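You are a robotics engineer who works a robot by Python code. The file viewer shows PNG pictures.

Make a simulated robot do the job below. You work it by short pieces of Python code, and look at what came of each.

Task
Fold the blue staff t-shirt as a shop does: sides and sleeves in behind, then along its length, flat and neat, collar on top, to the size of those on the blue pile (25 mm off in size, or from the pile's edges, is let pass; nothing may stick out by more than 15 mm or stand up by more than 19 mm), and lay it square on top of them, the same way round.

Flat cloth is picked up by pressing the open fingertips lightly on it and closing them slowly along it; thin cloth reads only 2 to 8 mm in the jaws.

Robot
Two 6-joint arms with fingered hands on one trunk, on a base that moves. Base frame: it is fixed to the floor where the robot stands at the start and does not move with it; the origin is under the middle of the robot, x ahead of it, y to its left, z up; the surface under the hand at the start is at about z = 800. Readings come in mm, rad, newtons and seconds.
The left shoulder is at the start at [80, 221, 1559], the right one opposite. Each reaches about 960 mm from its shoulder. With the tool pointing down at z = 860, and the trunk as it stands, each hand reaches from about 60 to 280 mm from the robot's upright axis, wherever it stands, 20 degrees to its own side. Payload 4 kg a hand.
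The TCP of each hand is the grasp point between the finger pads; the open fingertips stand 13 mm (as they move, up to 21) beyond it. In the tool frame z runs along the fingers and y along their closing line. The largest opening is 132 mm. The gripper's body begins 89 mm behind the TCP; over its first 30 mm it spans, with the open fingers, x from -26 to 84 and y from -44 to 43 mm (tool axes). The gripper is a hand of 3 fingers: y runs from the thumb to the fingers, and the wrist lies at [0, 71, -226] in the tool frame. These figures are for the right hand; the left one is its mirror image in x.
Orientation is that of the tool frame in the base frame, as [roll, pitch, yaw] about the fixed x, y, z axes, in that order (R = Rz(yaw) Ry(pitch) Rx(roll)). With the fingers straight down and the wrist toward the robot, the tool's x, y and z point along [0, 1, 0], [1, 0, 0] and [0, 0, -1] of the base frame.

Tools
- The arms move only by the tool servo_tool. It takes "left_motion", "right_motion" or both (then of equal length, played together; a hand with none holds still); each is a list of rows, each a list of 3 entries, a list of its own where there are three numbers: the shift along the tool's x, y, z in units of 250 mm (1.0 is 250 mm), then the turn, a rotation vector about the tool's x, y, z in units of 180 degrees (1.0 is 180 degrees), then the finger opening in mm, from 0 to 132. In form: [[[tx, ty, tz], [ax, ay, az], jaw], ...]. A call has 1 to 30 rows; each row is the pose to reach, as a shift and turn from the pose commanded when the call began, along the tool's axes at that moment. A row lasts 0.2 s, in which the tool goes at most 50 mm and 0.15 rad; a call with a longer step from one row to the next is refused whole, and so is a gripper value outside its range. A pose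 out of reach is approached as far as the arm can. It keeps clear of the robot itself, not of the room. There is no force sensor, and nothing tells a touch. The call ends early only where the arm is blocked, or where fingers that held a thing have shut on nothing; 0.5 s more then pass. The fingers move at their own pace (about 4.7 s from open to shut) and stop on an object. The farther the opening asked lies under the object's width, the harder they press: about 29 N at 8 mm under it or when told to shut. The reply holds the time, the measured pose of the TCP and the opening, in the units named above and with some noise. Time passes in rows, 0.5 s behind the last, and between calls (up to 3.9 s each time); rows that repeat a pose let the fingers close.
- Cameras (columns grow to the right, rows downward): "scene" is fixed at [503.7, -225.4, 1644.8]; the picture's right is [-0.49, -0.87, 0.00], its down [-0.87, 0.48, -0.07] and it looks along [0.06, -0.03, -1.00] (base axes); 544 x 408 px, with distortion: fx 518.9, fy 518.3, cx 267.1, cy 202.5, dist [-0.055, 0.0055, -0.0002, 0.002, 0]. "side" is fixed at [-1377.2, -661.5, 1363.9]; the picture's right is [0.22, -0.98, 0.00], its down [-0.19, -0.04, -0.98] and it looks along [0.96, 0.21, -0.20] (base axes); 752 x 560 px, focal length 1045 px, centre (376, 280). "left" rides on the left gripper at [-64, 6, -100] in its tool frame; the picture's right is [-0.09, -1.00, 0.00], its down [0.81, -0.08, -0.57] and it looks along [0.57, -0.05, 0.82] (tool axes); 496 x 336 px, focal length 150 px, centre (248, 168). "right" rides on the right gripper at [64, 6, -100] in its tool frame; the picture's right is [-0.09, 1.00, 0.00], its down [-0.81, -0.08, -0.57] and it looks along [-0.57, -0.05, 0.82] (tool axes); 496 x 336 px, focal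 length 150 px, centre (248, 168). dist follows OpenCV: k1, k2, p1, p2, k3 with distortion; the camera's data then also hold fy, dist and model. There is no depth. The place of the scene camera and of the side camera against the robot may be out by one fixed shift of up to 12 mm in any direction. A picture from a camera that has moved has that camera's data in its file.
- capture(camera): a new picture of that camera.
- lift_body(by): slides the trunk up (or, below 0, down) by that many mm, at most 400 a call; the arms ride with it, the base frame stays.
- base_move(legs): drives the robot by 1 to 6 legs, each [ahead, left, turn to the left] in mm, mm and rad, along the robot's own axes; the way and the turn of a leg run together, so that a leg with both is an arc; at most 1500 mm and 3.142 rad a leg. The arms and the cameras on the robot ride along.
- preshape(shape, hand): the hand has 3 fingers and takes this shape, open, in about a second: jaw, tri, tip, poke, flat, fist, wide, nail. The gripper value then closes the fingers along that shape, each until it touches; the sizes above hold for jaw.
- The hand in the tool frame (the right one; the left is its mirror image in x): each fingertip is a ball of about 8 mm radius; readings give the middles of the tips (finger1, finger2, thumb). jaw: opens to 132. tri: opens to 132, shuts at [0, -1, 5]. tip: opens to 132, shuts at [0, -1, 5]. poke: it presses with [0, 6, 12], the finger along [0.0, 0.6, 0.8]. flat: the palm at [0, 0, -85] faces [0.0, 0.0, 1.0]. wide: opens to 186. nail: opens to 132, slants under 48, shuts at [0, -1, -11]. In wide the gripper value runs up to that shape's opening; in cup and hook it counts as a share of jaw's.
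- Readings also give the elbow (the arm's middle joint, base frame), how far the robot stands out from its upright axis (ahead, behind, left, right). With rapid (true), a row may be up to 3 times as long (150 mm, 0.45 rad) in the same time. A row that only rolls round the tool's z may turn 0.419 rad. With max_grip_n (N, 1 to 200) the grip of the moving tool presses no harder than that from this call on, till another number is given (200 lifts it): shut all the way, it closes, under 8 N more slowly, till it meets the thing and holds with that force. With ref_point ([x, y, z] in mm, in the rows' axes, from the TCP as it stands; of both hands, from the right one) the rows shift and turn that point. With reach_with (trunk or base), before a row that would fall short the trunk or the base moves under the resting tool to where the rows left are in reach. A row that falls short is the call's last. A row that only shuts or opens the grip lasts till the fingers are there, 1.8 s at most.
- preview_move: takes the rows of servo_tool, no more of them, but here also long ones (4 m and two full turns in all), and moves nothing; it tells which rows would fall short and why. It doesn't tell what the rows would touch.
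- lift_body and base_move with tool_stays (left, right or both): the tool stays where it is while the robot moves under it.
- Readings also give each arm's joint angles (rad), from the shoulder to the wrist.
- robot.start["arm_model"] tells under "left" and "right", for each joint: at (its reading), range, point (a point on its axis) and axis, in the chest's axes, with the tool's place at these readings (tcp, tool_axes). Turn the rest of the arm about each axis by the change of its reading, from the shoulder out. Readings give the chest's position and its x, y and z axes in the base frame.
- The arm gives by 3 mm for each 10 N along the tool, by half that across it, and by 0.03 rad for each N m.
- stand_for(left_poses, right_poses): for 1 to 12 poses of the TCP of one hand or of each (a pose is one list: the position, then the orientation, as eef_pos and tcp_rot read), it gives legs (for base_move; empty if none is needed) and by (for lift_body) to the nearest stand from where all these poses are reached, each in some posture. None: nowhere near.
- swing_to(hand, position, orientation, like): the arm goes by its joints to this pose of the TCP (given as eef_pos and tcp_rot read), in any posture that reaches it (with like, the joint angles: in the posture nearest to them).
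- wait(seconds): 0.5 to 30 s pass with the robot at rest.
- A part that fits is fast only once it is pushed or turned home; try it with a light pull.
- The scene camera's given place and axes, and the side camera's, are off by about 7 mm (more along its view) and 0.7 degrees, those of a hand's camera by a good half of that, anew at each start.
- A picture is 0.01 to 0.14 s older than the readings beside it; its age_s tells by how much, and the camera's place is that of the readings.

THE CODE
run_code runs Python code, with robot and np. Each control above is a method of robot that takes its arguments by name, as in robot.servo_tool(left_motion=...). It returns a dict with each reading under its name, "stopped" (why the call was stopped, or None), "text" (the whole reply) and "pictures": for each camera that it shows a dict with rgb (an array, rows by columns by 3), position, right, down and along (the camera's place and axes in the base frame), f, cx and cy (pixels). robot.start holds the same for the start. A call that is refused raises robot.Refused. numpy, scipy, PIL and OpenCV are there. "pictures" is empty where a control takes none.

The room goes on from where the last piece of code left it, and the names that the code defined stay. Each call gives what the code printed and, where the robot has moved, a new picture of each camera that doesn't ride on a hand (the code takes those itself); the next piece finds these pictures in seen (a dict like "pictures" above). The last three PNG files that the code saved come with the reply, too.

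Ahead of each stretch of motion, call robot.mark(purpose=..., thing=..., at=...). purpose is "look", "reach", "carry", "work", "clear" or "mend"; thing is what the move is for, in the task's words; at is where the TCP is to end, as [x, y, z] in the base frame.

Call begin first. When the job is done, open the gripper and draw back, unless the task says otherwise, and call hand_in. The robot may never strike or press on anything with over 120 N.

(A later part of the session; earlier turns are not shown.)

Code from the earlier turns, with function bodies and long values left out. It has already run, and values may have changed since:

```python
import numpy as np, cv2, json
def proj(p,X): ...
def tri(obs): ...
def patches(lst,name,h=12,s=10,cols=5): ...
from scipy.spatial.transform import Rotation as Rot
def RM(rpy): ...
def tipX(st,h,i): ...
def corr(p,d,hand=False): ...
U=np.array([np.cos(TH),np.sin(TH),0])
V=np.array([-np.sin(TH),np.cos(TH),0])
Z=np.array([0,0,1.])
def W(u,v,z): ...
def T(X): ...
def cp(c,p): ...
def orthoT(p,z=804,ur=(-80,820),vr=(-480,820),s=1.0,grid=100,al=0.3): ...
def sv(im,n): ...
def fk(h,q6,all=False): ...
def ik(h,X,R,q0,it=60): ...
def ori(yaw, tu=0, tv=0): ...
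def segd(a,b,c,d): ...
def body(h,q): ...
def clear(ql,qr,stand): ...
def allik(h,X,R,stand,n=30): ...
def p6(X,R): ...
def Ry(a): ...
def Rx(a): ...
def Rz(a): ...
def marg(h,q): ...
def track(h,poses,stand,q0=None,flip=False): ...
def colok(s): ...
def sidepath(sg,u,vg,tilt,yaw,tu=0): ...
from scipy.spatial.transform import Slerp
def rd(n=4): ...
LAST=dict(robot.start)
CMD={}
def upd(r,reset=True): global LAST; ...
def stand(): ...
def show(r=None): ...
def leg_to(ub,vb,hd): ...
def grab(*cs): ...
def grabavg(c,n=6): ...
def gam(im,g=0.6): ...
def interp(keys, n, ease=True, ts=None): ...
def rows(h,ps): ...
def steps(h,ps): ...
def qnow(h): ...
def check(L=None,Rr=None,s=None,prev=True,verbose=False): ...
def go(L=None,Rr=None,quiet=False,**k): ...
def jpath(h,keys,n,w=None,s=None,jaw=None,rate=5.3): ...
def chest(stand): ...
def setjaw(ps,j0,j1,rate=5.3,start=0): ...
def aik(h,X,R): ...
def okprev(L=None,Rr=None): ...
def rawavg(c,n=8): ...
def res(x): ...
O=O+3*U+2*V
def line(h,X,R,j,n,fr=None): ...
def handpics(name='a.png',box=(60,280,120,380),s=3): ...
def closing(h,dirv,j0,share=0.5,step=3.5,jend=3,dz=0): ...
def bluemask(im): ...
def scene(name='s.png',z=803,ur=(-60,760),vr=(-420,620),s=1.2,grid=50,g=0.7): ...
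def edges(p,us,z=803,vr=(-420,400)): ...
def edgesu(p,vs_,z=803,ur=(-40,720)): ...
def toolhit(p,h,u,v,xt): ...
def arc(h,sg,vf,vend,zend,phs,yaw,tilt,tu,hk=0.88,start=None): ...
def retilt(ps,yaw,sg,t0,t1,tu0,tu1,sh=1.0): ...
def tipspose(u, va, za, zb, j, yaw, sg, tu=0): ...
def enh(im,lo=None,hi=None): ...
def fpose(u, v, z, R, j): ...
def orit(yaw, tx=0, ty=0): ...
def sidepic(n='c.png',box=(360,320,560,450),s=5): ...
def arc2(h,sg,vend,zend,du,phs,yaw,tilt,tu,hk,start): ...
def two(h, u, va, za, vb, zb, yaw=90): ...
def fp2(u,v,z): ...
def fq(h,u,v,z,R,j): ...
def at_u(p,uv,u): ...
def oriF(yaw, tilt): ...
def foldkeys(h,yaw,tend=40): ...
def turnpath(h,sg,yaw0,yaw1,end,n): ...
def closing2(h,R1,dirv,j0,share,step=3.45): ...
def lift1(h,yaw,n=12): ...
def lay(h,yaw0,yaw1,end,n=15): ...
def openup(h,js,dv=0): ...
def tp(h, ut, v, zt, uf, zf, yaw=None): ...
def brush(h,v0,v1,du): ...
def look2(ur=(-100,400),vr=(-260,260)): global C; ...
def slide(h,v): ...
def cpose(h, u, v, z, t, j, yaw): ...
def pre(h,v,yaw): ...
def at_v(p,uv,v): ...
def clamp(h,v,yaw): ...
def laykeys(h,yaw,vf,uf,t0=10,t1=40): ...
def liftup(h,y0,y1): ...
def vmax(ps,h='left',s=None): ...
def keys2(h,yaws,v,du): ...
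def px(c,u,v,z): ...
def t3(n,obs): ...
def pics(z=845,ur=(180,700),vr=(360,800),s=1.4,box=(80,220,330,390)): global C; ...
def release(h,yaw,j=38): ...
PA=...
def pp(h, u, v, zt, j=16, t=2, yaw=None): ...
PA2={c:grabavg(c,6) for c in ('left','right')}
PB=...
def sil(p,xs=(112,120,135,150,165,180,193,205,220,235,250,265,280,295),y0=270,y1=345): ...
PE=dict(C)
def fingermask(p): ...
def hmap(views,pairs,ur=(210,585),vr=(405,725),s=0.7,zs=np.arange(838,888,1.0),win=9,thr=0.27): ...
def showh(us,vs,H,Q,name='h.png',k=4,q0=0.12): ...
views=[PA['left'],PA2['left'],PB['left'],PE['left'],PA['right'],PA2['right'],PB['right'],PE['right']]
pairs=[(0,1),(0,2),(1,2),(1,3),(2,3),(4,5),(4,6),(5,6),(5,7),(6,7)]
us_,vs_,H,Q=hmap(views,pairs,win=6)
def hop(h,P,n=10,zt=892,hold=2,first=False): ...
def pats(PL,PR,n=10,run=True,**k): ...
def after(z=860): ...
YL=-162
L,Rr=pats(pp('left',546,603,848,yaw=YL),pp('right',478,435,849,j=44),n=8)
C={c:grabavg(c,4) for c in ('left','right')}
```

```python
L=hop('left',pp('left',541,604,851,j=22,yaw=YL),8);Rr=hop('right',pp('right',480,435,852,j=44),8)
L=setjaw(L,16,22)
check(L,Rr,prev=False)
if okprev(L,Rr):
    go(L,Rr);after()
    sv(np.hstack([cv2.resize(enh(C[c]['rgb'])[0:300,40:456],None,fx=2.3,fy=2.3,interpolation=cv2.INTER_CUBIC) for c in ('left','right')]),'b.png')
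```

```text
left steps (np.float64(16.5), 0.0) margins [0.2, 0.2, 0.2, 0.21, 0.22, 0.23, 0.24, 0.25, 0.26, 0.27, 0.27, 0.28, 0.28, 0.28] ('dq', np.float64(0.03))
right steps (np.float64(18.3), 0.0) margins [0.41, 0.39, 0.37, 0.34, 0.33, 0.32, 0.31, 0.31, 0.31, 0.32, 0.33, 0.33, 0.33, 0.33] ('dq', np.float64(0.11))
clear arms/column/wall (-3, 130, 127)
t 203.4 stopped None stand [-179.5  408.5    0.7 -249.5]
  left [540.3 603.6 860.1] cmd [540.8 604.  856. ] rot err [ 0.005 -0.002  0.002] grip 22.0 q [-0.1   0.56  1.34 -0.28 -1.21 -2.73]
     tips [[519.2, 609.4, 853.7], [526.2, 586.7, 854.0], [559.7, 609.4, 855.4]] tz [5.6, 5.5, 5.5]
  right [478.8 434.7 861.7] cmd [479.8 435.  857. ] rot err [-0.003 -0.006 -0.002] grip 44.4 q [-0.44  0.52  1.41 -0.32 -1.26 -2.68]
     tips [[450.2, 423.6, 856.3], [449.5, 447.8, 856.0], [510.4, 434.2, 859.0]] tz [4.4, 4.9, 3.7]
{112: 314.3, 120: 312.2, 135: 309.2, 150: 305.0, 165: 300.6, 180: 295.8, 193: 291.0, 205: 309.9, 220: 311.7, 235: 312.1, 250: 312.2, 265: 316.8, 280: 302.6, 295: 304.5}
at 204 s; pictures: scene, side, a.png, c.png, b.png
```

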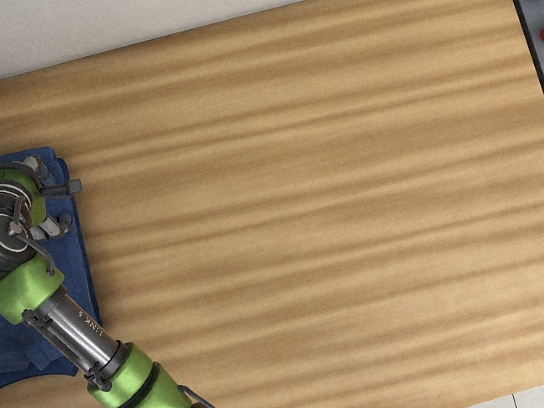

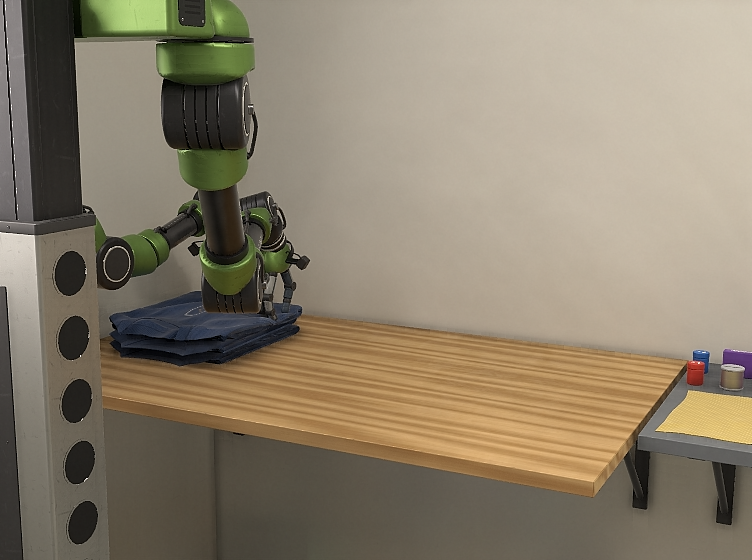

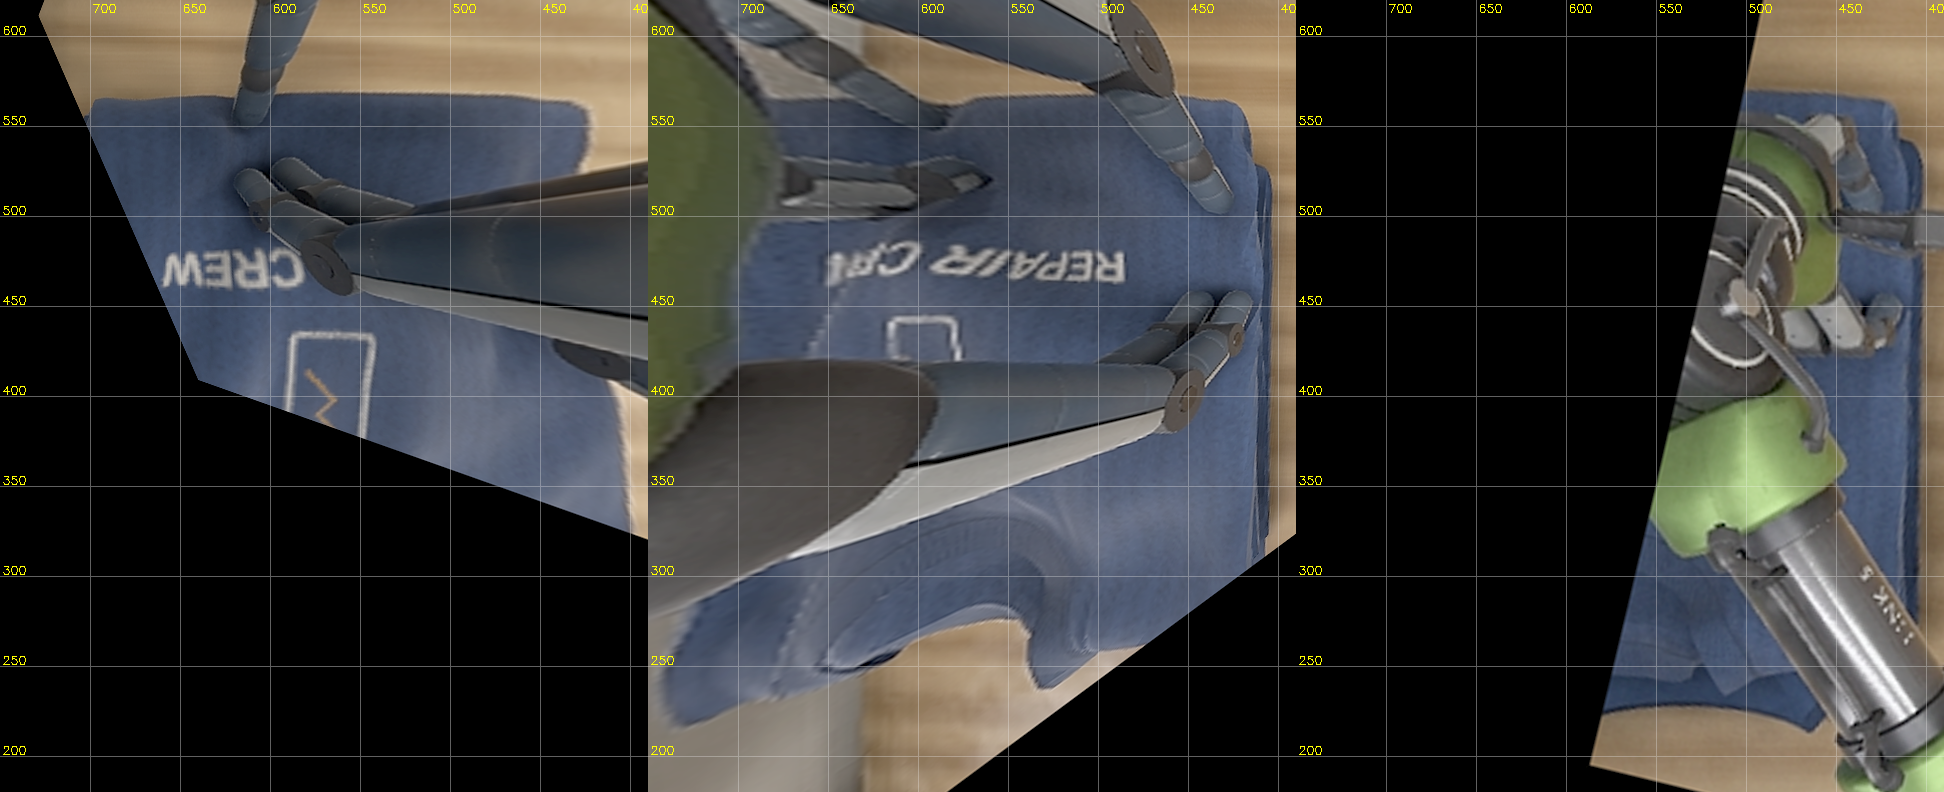

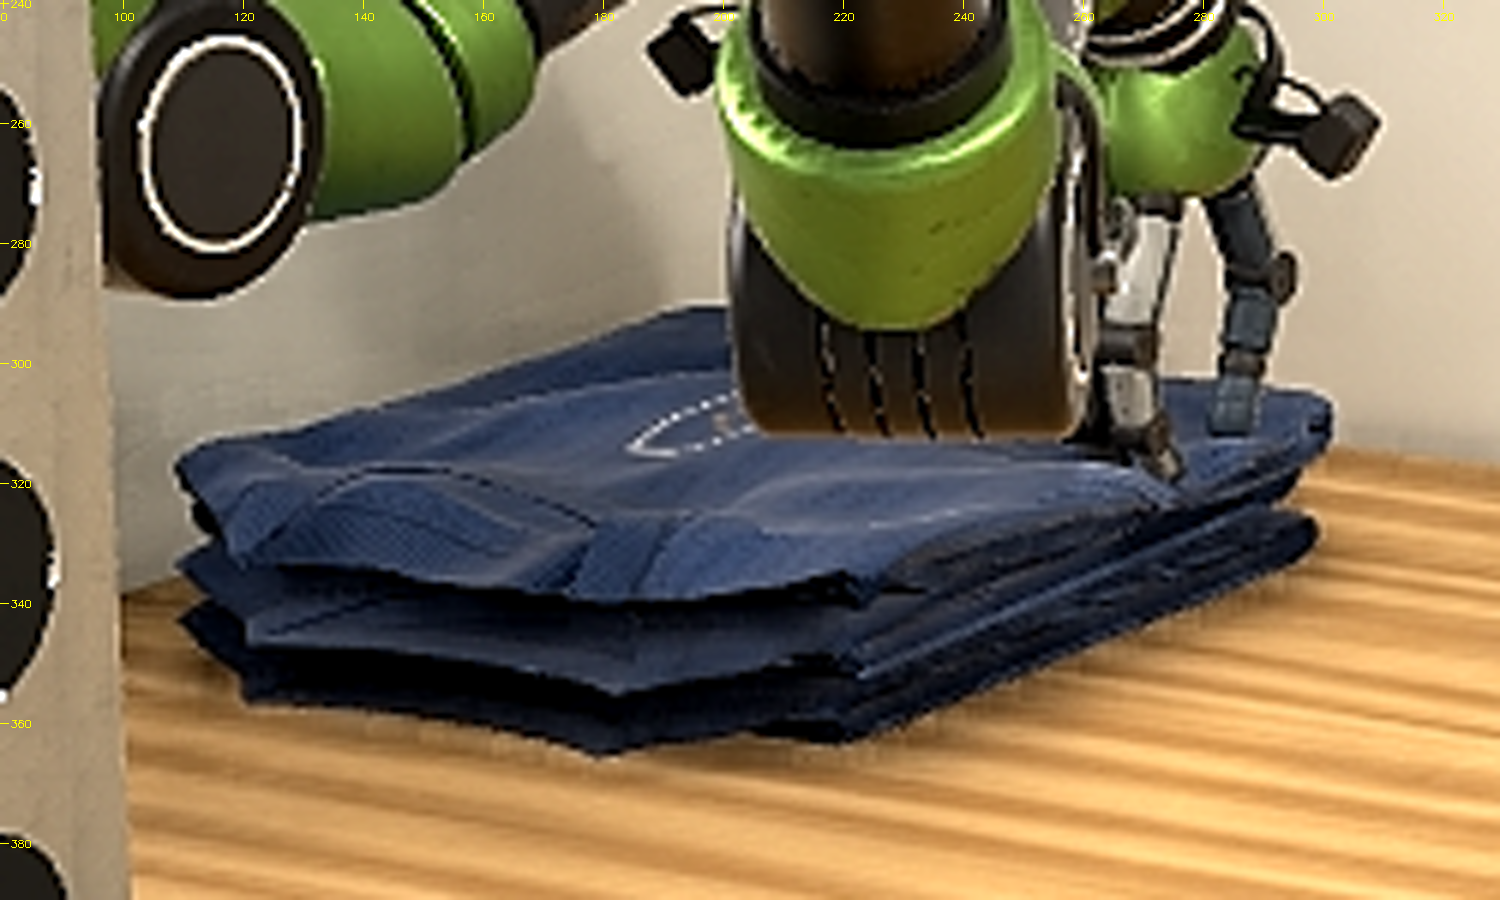

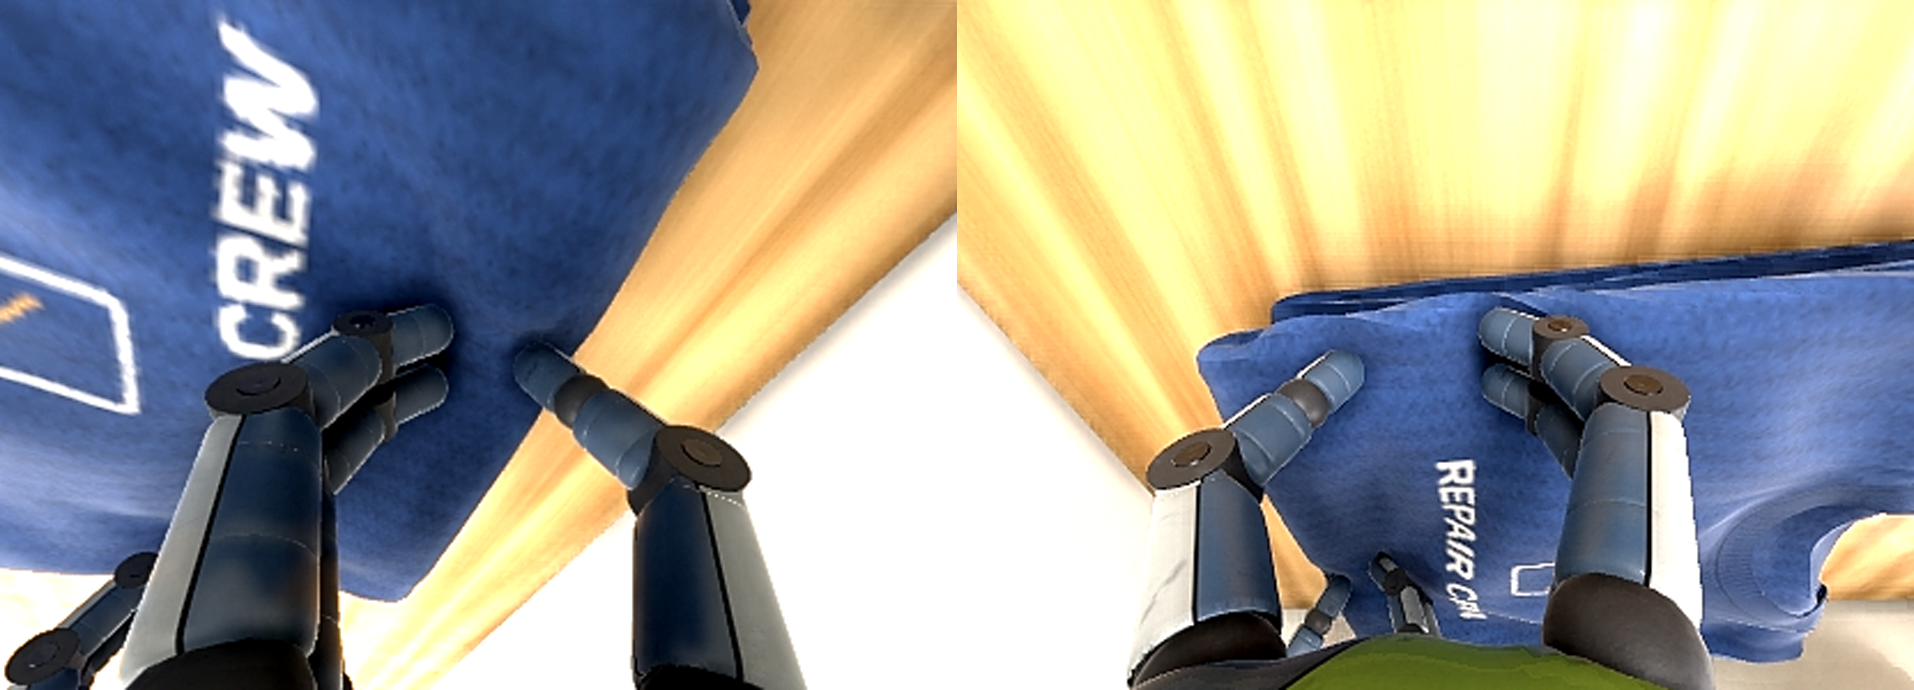

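```python
def pq(h,u,v,zt,j=44,t=1,yaw=None,tv=0):
    R=ori(yaw if yaw is not None else {'left':YL,'right':179}[h],t,tv)
    return (W(u,v,zt)-R[:,2]*5,R,float(j))
L=hop('left',pq('left',514,686,852,tv=7),8,hold=3);Rr=hop('right',pq('right',392,435,853),8,hold=3)
check(L,Rr,prev=False);print(vmax(L))
P=L[-1];print([T(P[0]+P[1]@np.array(x)).round(1) for x in ([12,30,5],[-12,30,5],[0,-31,4])])
if okprev(L,Rr) and vmax(L).max()<770:
    go(L,Rr);after()
    sv(np.hstack([cv2.resize(enh(C[c]['rgb'])[0:300,40:456],None,fx=2.3,fy=2.3,interpolation=cv2.INTER_CUBIC) for c in ('left','right')]),'b.png')
```

```text
left steps (np.float64(19.6), 0.02) margins [0.26, 0.26, 0.23, 0.19, 0.16, 0.14, 0.12, 0.1, 0.11, 0.12, 0.12, 0.12, 0.12, 0.12, 0.12] ('dq', np.float64(0.04))
right steps (np.float64(20.0), 0.003) margins [0.32, 0.31, 0.3, 0.3, 0.3, 0.31, 0.32, 0.33, 0.34, 0.35, 0.35, 0.36, 0.36, 0.36, 0.36] ('dq', np.float64(0.08))
clear arms/column/wall (19, 130, 131)
[693. 691. 706. 717. 720. 759.]
[array([489.2, 665.5, 849. ]), array([481.8, 688.2, 851.7]), array([543.5, 695.3, 854.7])]
t 207.6 stopped None stand [-179.5  408.5    0.7 -249.6]
  left [513.8 685.3 862.5] cmd [513.9 685.4 857. ] rot err [-0.003  0.001  0.005] grip 42.8 q [-0.    0.49  1.44 -0.3  -1.24 -2.88]
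     tips [[481.7, 688.3, 857.0], [488.6, 665.5, 854.5], [543.2, 694.9, 860.7]] tz [5.4, 5.2, 3.4]
  right [391.1 435.  861.7] cmd [391.9 435.  858. ] rot err [ 0.005 -0.003 -0.002] grip 43.5 q [-0.52  0.32  1.72 -0.35 -1.4  -2.65]
     tips [[360.8, 423.6, 856.1], [361.8, 448.1, 856.2], [422.7, 434.5, 858.7]] tz [4.9, 4.9, 3.7]
{112: 314.5, 120: 311.9, 135: 309.0, 150: 305.2, 165: 302.0, 180: 303.8, 250: 339.5, 265: 298.5, 280: 302.5, 295: 304.3}
at 208 s; pictures: scene, side, a.png, c.png, b.png
```

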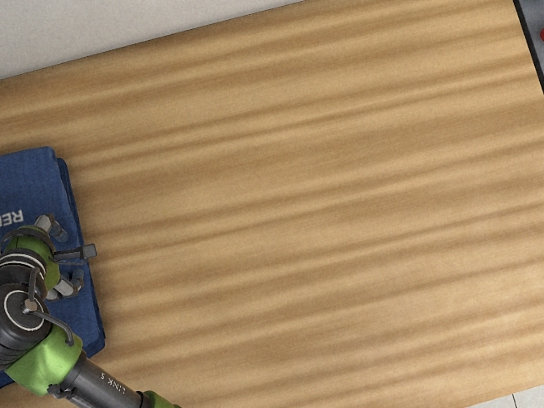

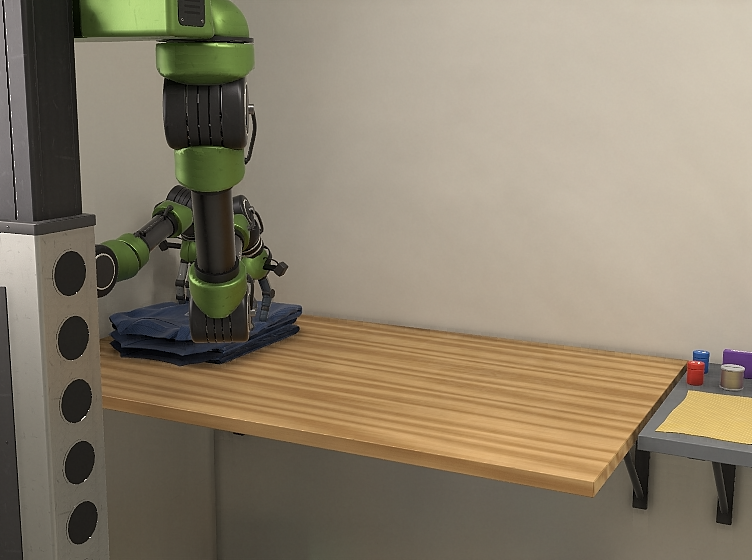

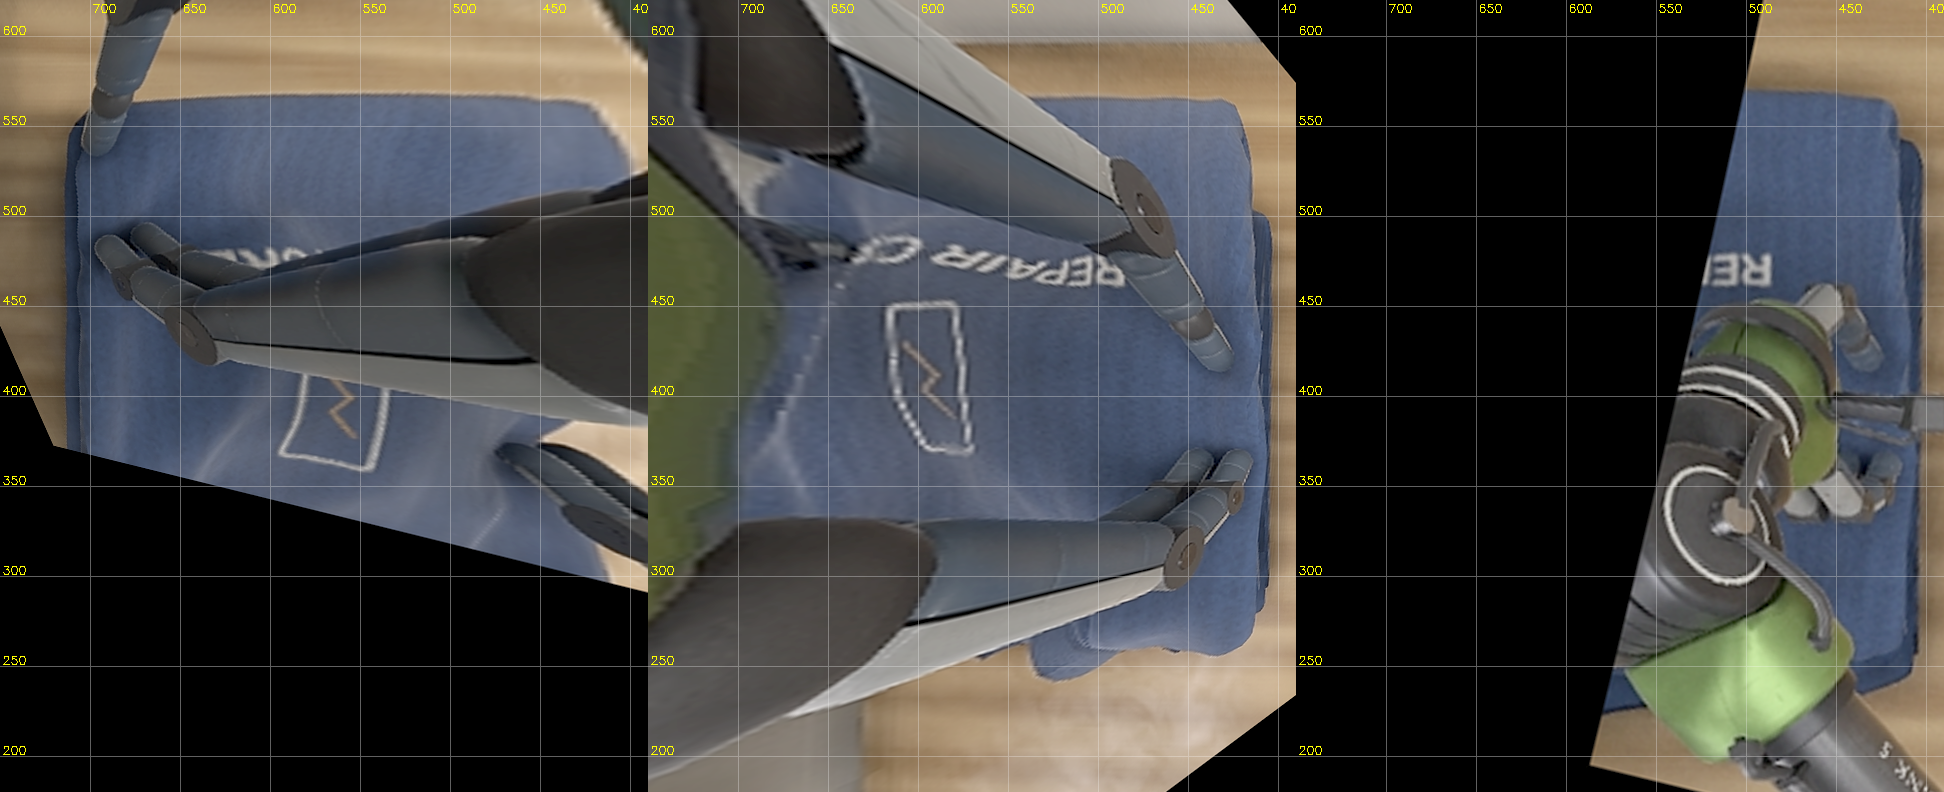

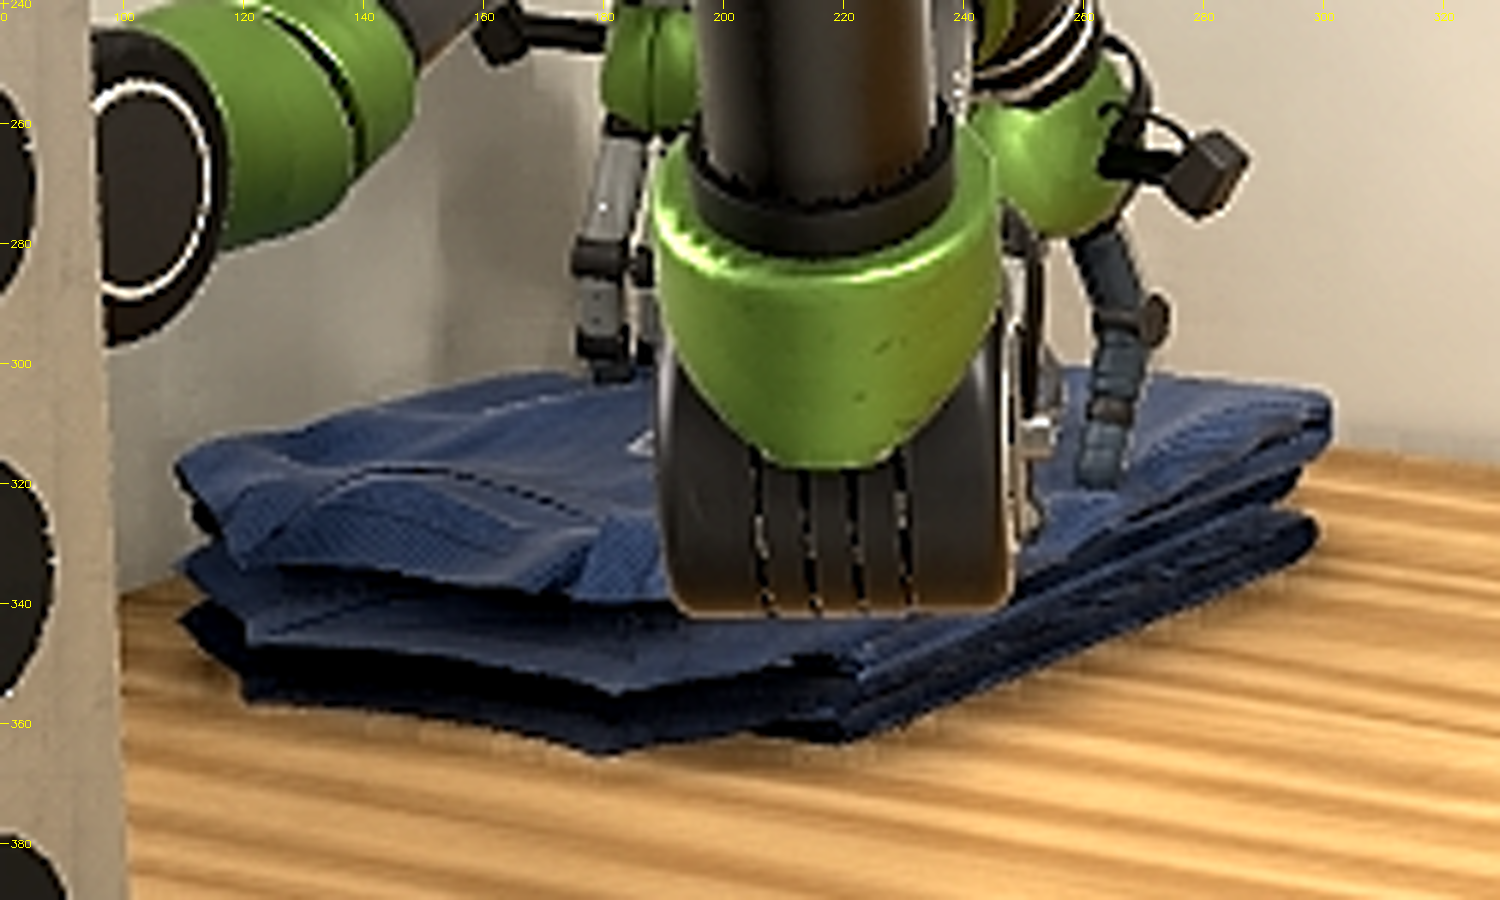

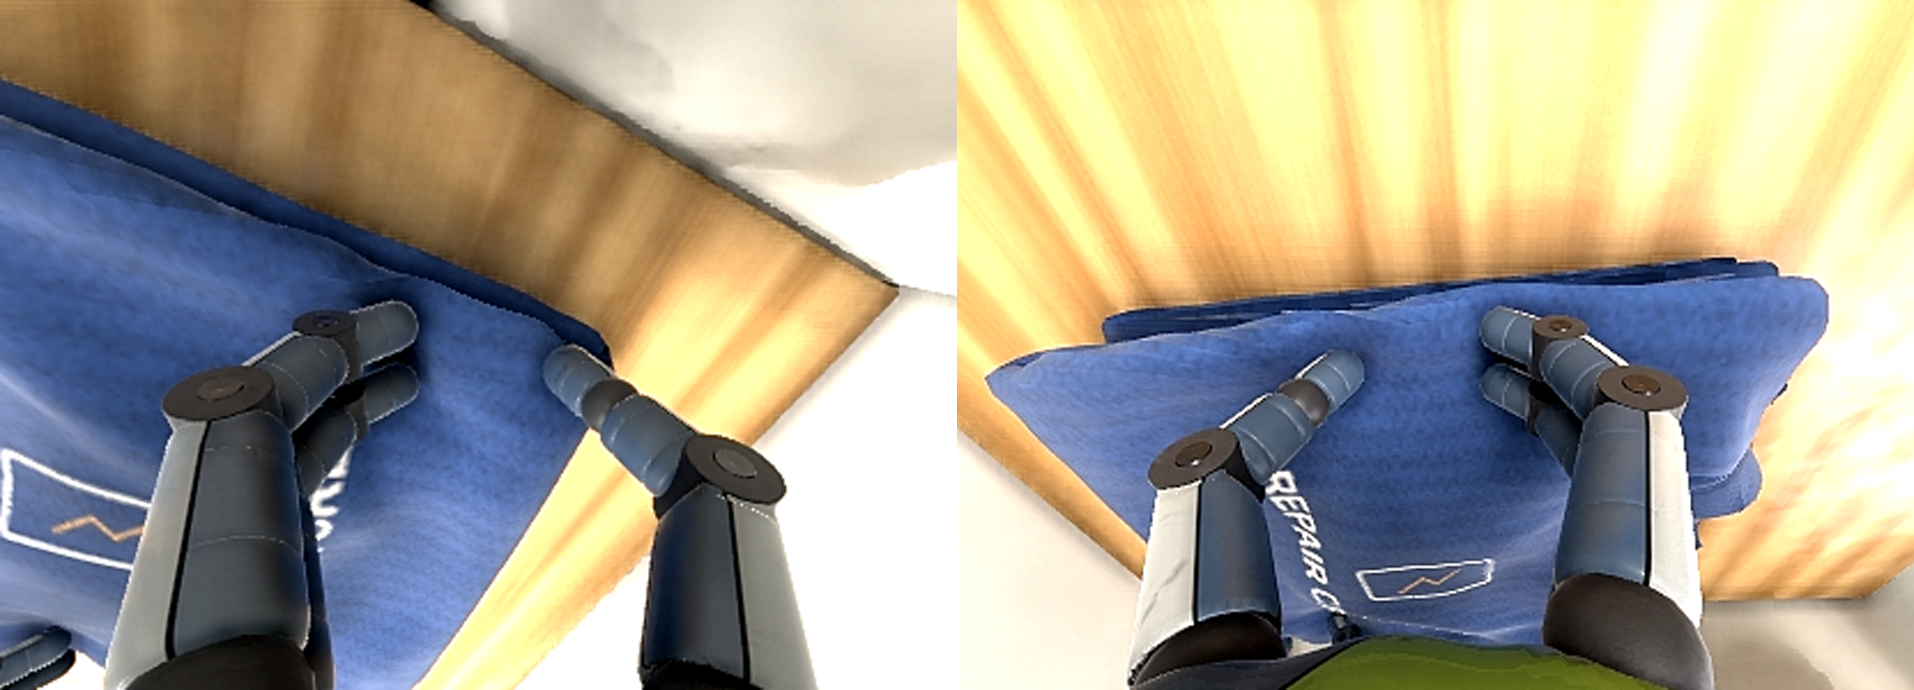

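```python
L=hop('left',pq('left',418,685,853,tv=6,t=0),8,hold=3);Rr=hop('right',pq('right',305,441,853),8,hold=3)
check(L,Rr,prev=False);print(vmax(L))
if okprev(L,Rr) and vmax(L).max()<770:
    go(L,Rr);after()
    sv(np.hstack([cv2.resize(enh(C[c]['rgb'])[0:300,40:456],None,fx=2.3,fy=2.3,interpolation=cv2.INTER_CUBIC) for c in ('left','right')]),'b.png')
```

```text
left steps (np.float64(21.6), 0.004) margins [0.11, 0.1, 0.09, 0.07, 0.06, 0.06, 0.06, 0.06, 0.07, 0.07, 0.08, 0.08, 0.08, 0.08, 0.08] ('dq', np.float64(0.09))
right steps (np.float64(19.9), 0.0) margins [0.34, 0.33, 0.33, 0.34, 0.34, 0.36, 0.37, 0.4, 0.41, 0.42, 0.42, 0.43, 0.43, 0.43, 0.43] ('dq', np.float64(0.06))
clear arms/column/wall (76, 130, 156)
[693. 694. 709. 718. 720. 759.]
t 210.7 stopped None stand [-179.5  408.5    0.7 -249.5]
  left [417.7 684.2 862. ] cmd [418.  684.5 858. ] rot err [-0.001  0.001  0.   ] grip 44.7 q [ 0.    0.26  1.81 -0.28 -1.38 -2.92]
     tips [[385.5, 686.9, 856.9], [392.6, 664.0, 854.7], [447.0, 693.9, 859.6]] tz [5.4, 5.2, 3.4]
  right [304.  441.  860.8] cmd [304.9 441.  858. ] rot err [ 0.002 -0.002 -0.   ] grip 44.0 q [-0.64  0.16  1.95 -0.42 -1.51 -2.57]
     tips [[274.0, 429.1, 853.9], [274.6, 454.1, 855.3], [335.6, 440.4, 857.7]] tz [6.3, 4.9, 3.7]
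{112: 314.1, 120: 311.5, 135: 310.3, 150: 309.2, 165: 311.0, 250: 299.7, 265: 301.5, 280: 302.8, 295: 304.0}
at 217 s; pictures: scene, side, a.png, c.png, b.png
```

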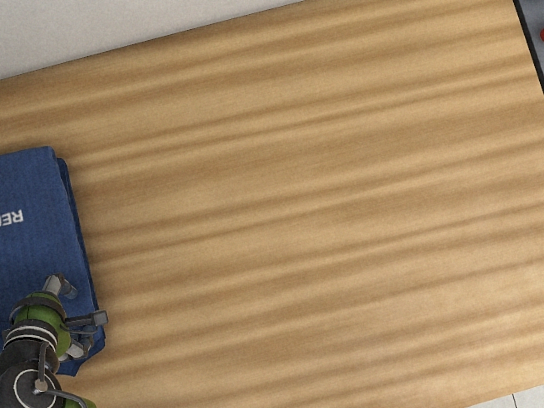

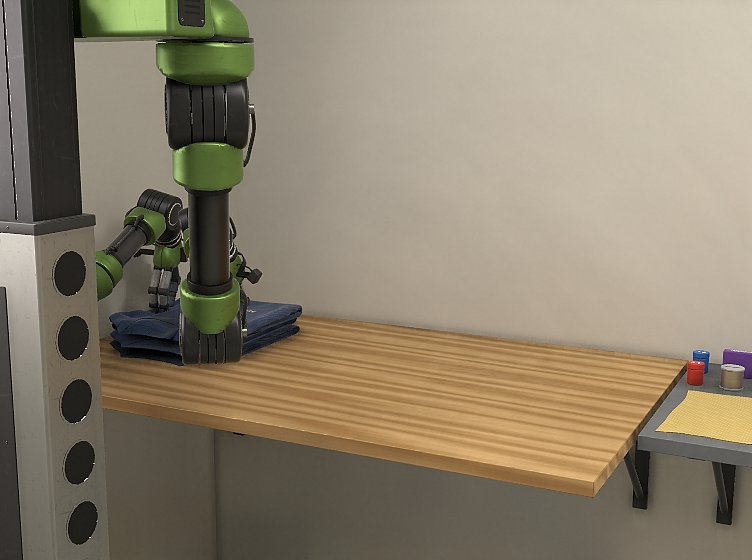

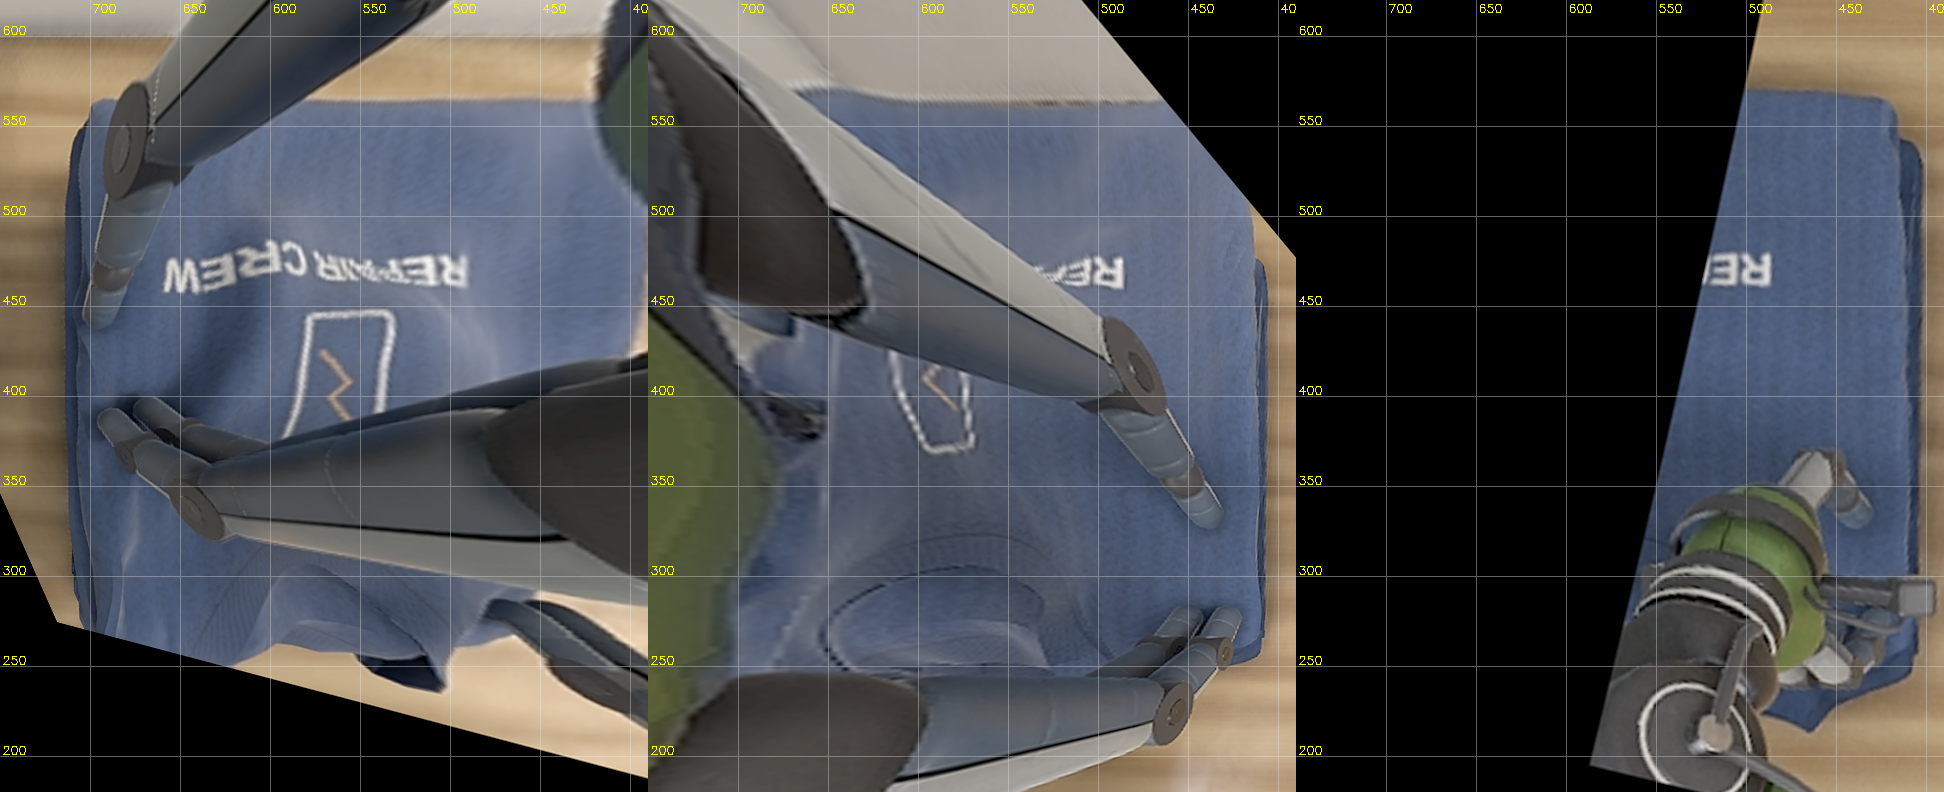

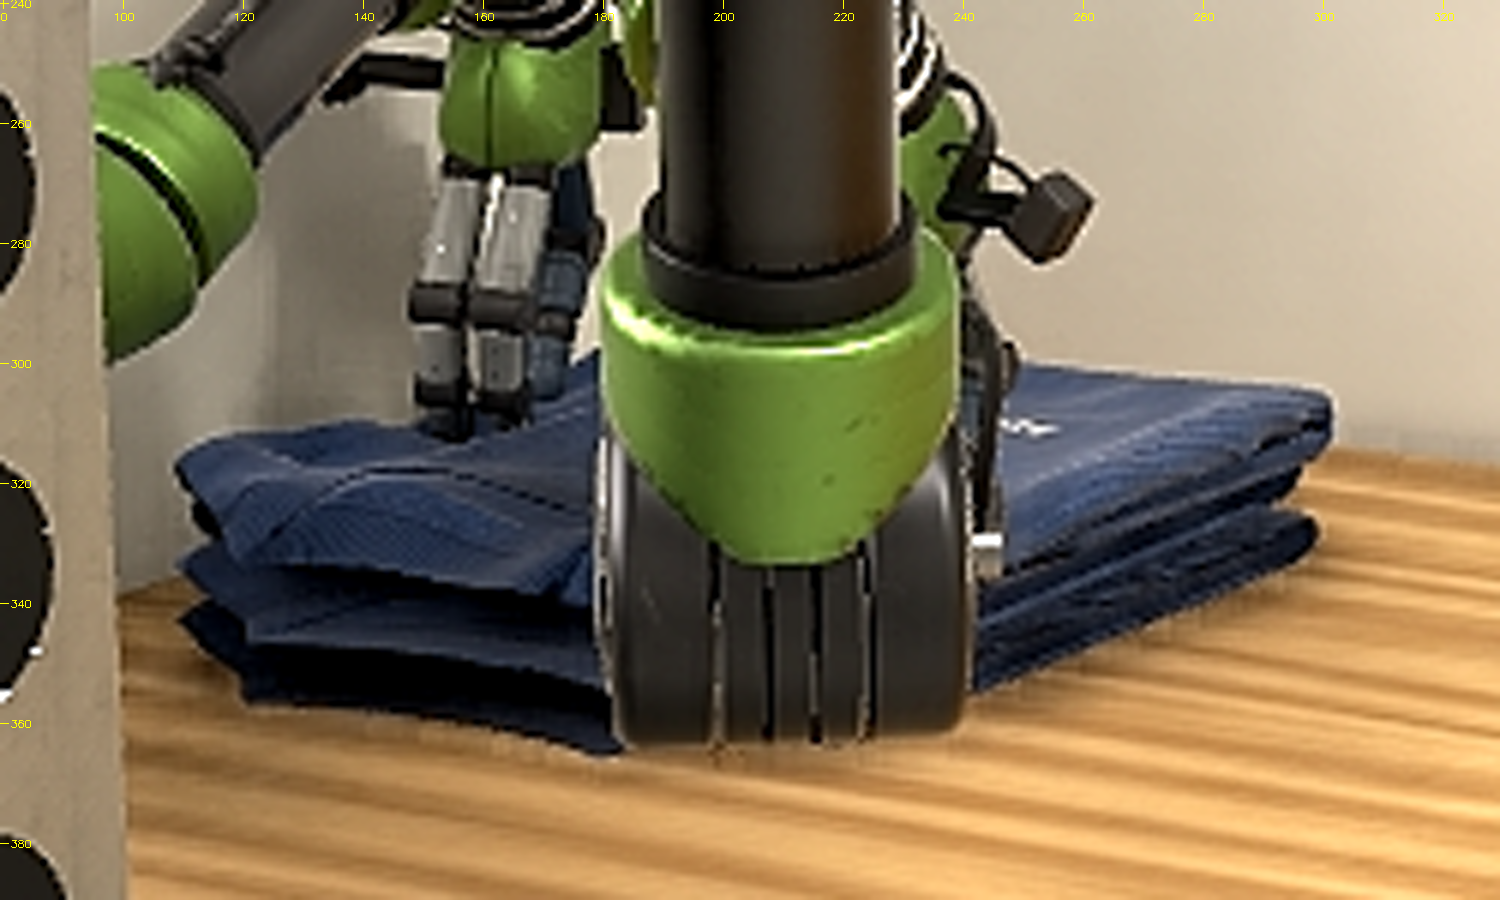

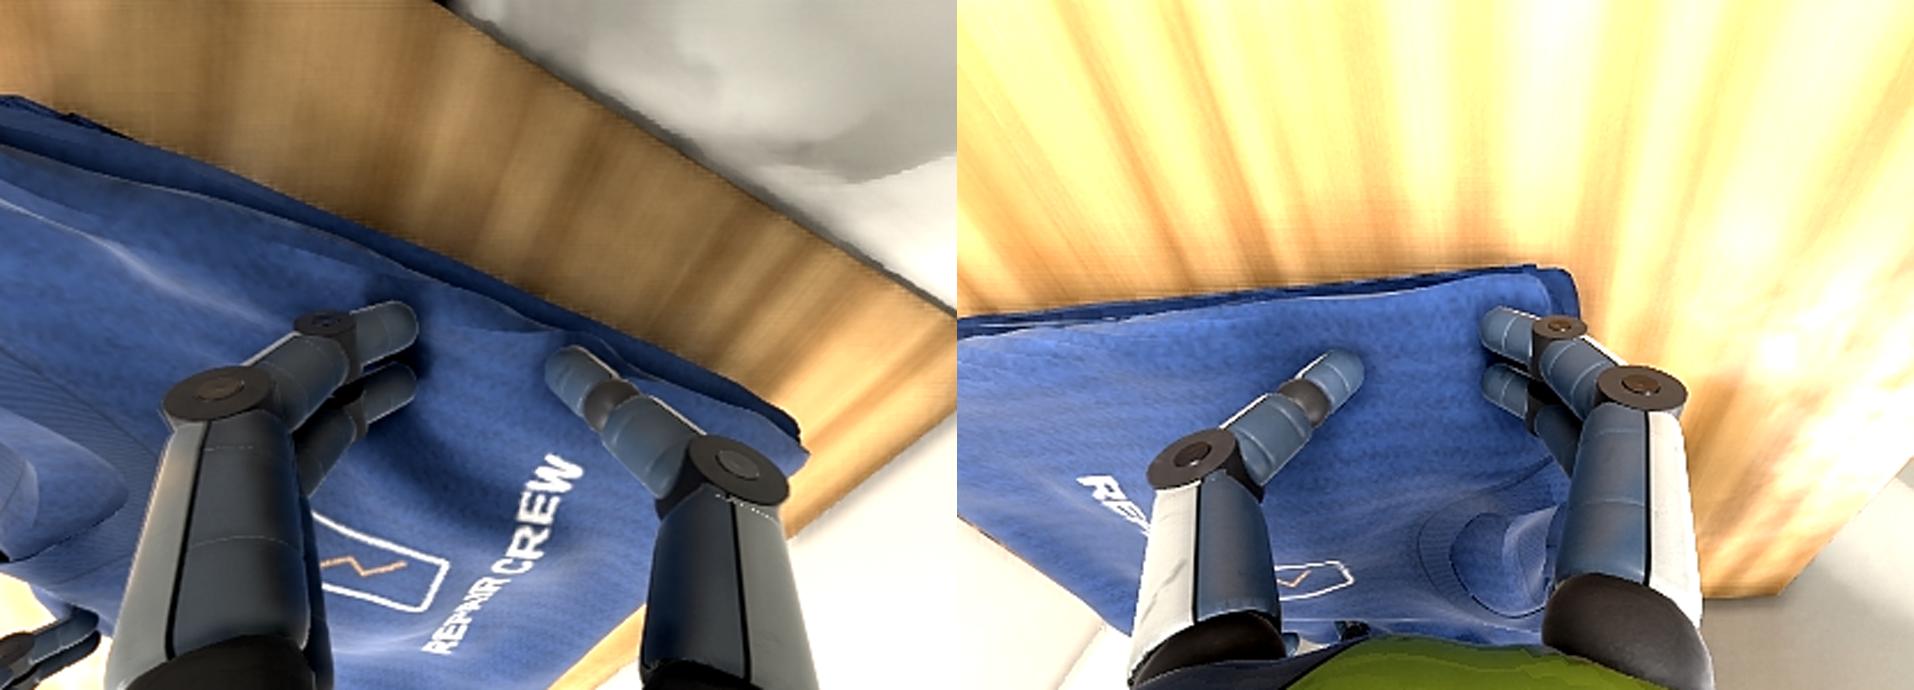

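```python
L=hop('left',pq('left',296,683,853,tv=3,t=1,yaw=-160),9,hold=3);Rr=hop('right',pq('right',416,526,852),9,hold=3)
check(L,Rr,prev=False);print(vmax(L))
if okprev(L,Rr) and vmax(L).max()<770: print('ok')
```

```text
left steps (np.float64(23.6), 0.01) margins [0.07, 0.06, 0.06, 0.06, 0.05, 0.05, 0.06, 0.06, 0.07, 0.08, 0.09, 0.09, 0.09, 0.09, 0.09, 0.09] ('dq', np.float64(0.08))
right steps (np.float64(26.8), 0.0) margins [0.41, 0.4, 0.4, 0.4, 0.41, 0.42, 0.43, 0.45, 0.47, 0.48, 0.49, 0.5, 0.5, 0.5, 0.5, 0.5] ('dq', np.float64(0.1))
clear arms/column/wall (10, 130, 250)
[694. 702. 717. 722. 719. 762.]
ok
at 222 s; pictures: scene, side
```

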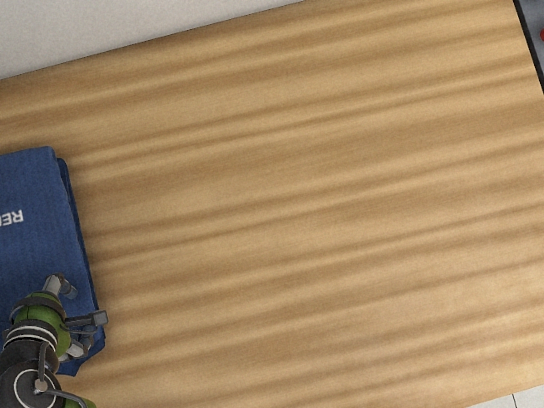

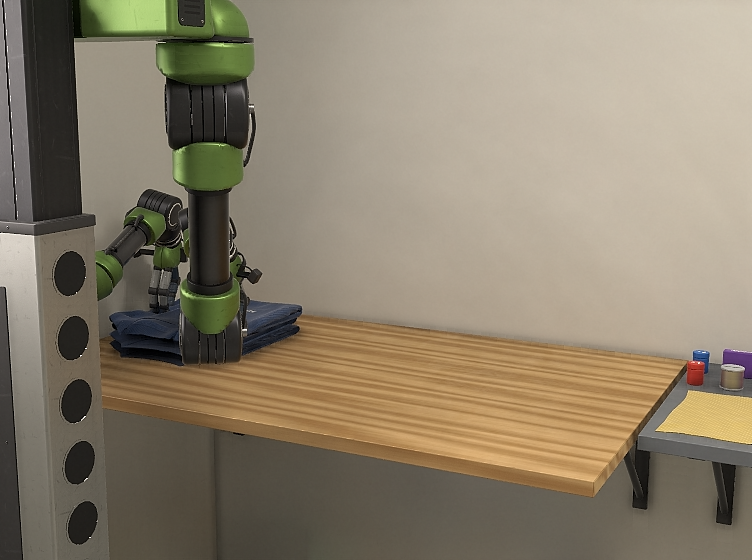

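```python
go(L,Rr);after()
sv(np.hstack([cv2.resize(enh(C[c]['rgb'])[0:300,40:456],None,fx=2.3,fy=2.3,interpolation=cv2.INTER_CUBIC) for c in ('left','right')]),'b.png')
L=hop('left',pq('left',428,624,852,tv=0,t=1,yaw=-165),9,hold=3)
Rr=interp([CMD['right'],pq('right',416,524,885),pq('right',400,470,925),pq('right',385,415,935,j=60)],16)
check(L,Rr,prev=False);print(vmax(L))
```

```text
t 229.9 stopped None stand [-179.5  408.5    0.7 -249.6]
  left [295.6 682.4 861.8] cmd [295.9 682.7 858. ] rot err [ 0.    -0.001 -0.001] grip 45.9 q [ 0.03 -0.05  2.19 -0.24 -1.44 -2.9 ]
     tips [[263.5, 683.7, 855.9], [271.3, 661.0, 855.0], [324.3, 692.4, 859.6]] tz [5.4, 5.2, 3.2]
  right [415.4 526.2 861.6] cmd [415.9 526.  857. ] rot err [-0.002 -0.003 -0.   ] grip 44.1 q [-0.64  0.51  1.42 -0.43 -1.35 -2.5 ]
     tips [[385.6, 514.5, 856.3], [386.0, 539.3, 856.3], [447.0, 525.5, 858.4]] tz [4.8, 4.9, 3.7]
{112: 324.5, 120: 325.5, 135: 306.5, 150: 307.1, 165: 301.6, 180: 312.5, 193: 315.7, 205: 316.6, 220: 320.5, 235: 312.5, 250: 300.0, 265: 301.5, 280: 302.9, 295: 303.8}
left steps (np.float64(27.7), 0.015) margins [0.09, 0.08, 0.07, 0.08, 0.09, 0.1, 0.11, 0.12, 0.13, 0.14, 0.14, 0.15, 0.15, 0.15, 0.15, 0.15] ('dq', np.float64(0.07))
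right steps (np.float64(13.0), 0.0) margins [0.5, 0.49, 0.47, 0.46, 0.45, 0.43, 0.41, 0.38, 0.36, 0.34, 0.33, 0.31, 0.29, 0.27, 0.26, 0.25] ('dq', np.float64(0.05))
clear arms/column/wall (-24, 130, 242)
[693. 702. 717. 722. 718. 762.]
at 230 s; pictures: scene, side, a.png, c.png, b.png
```

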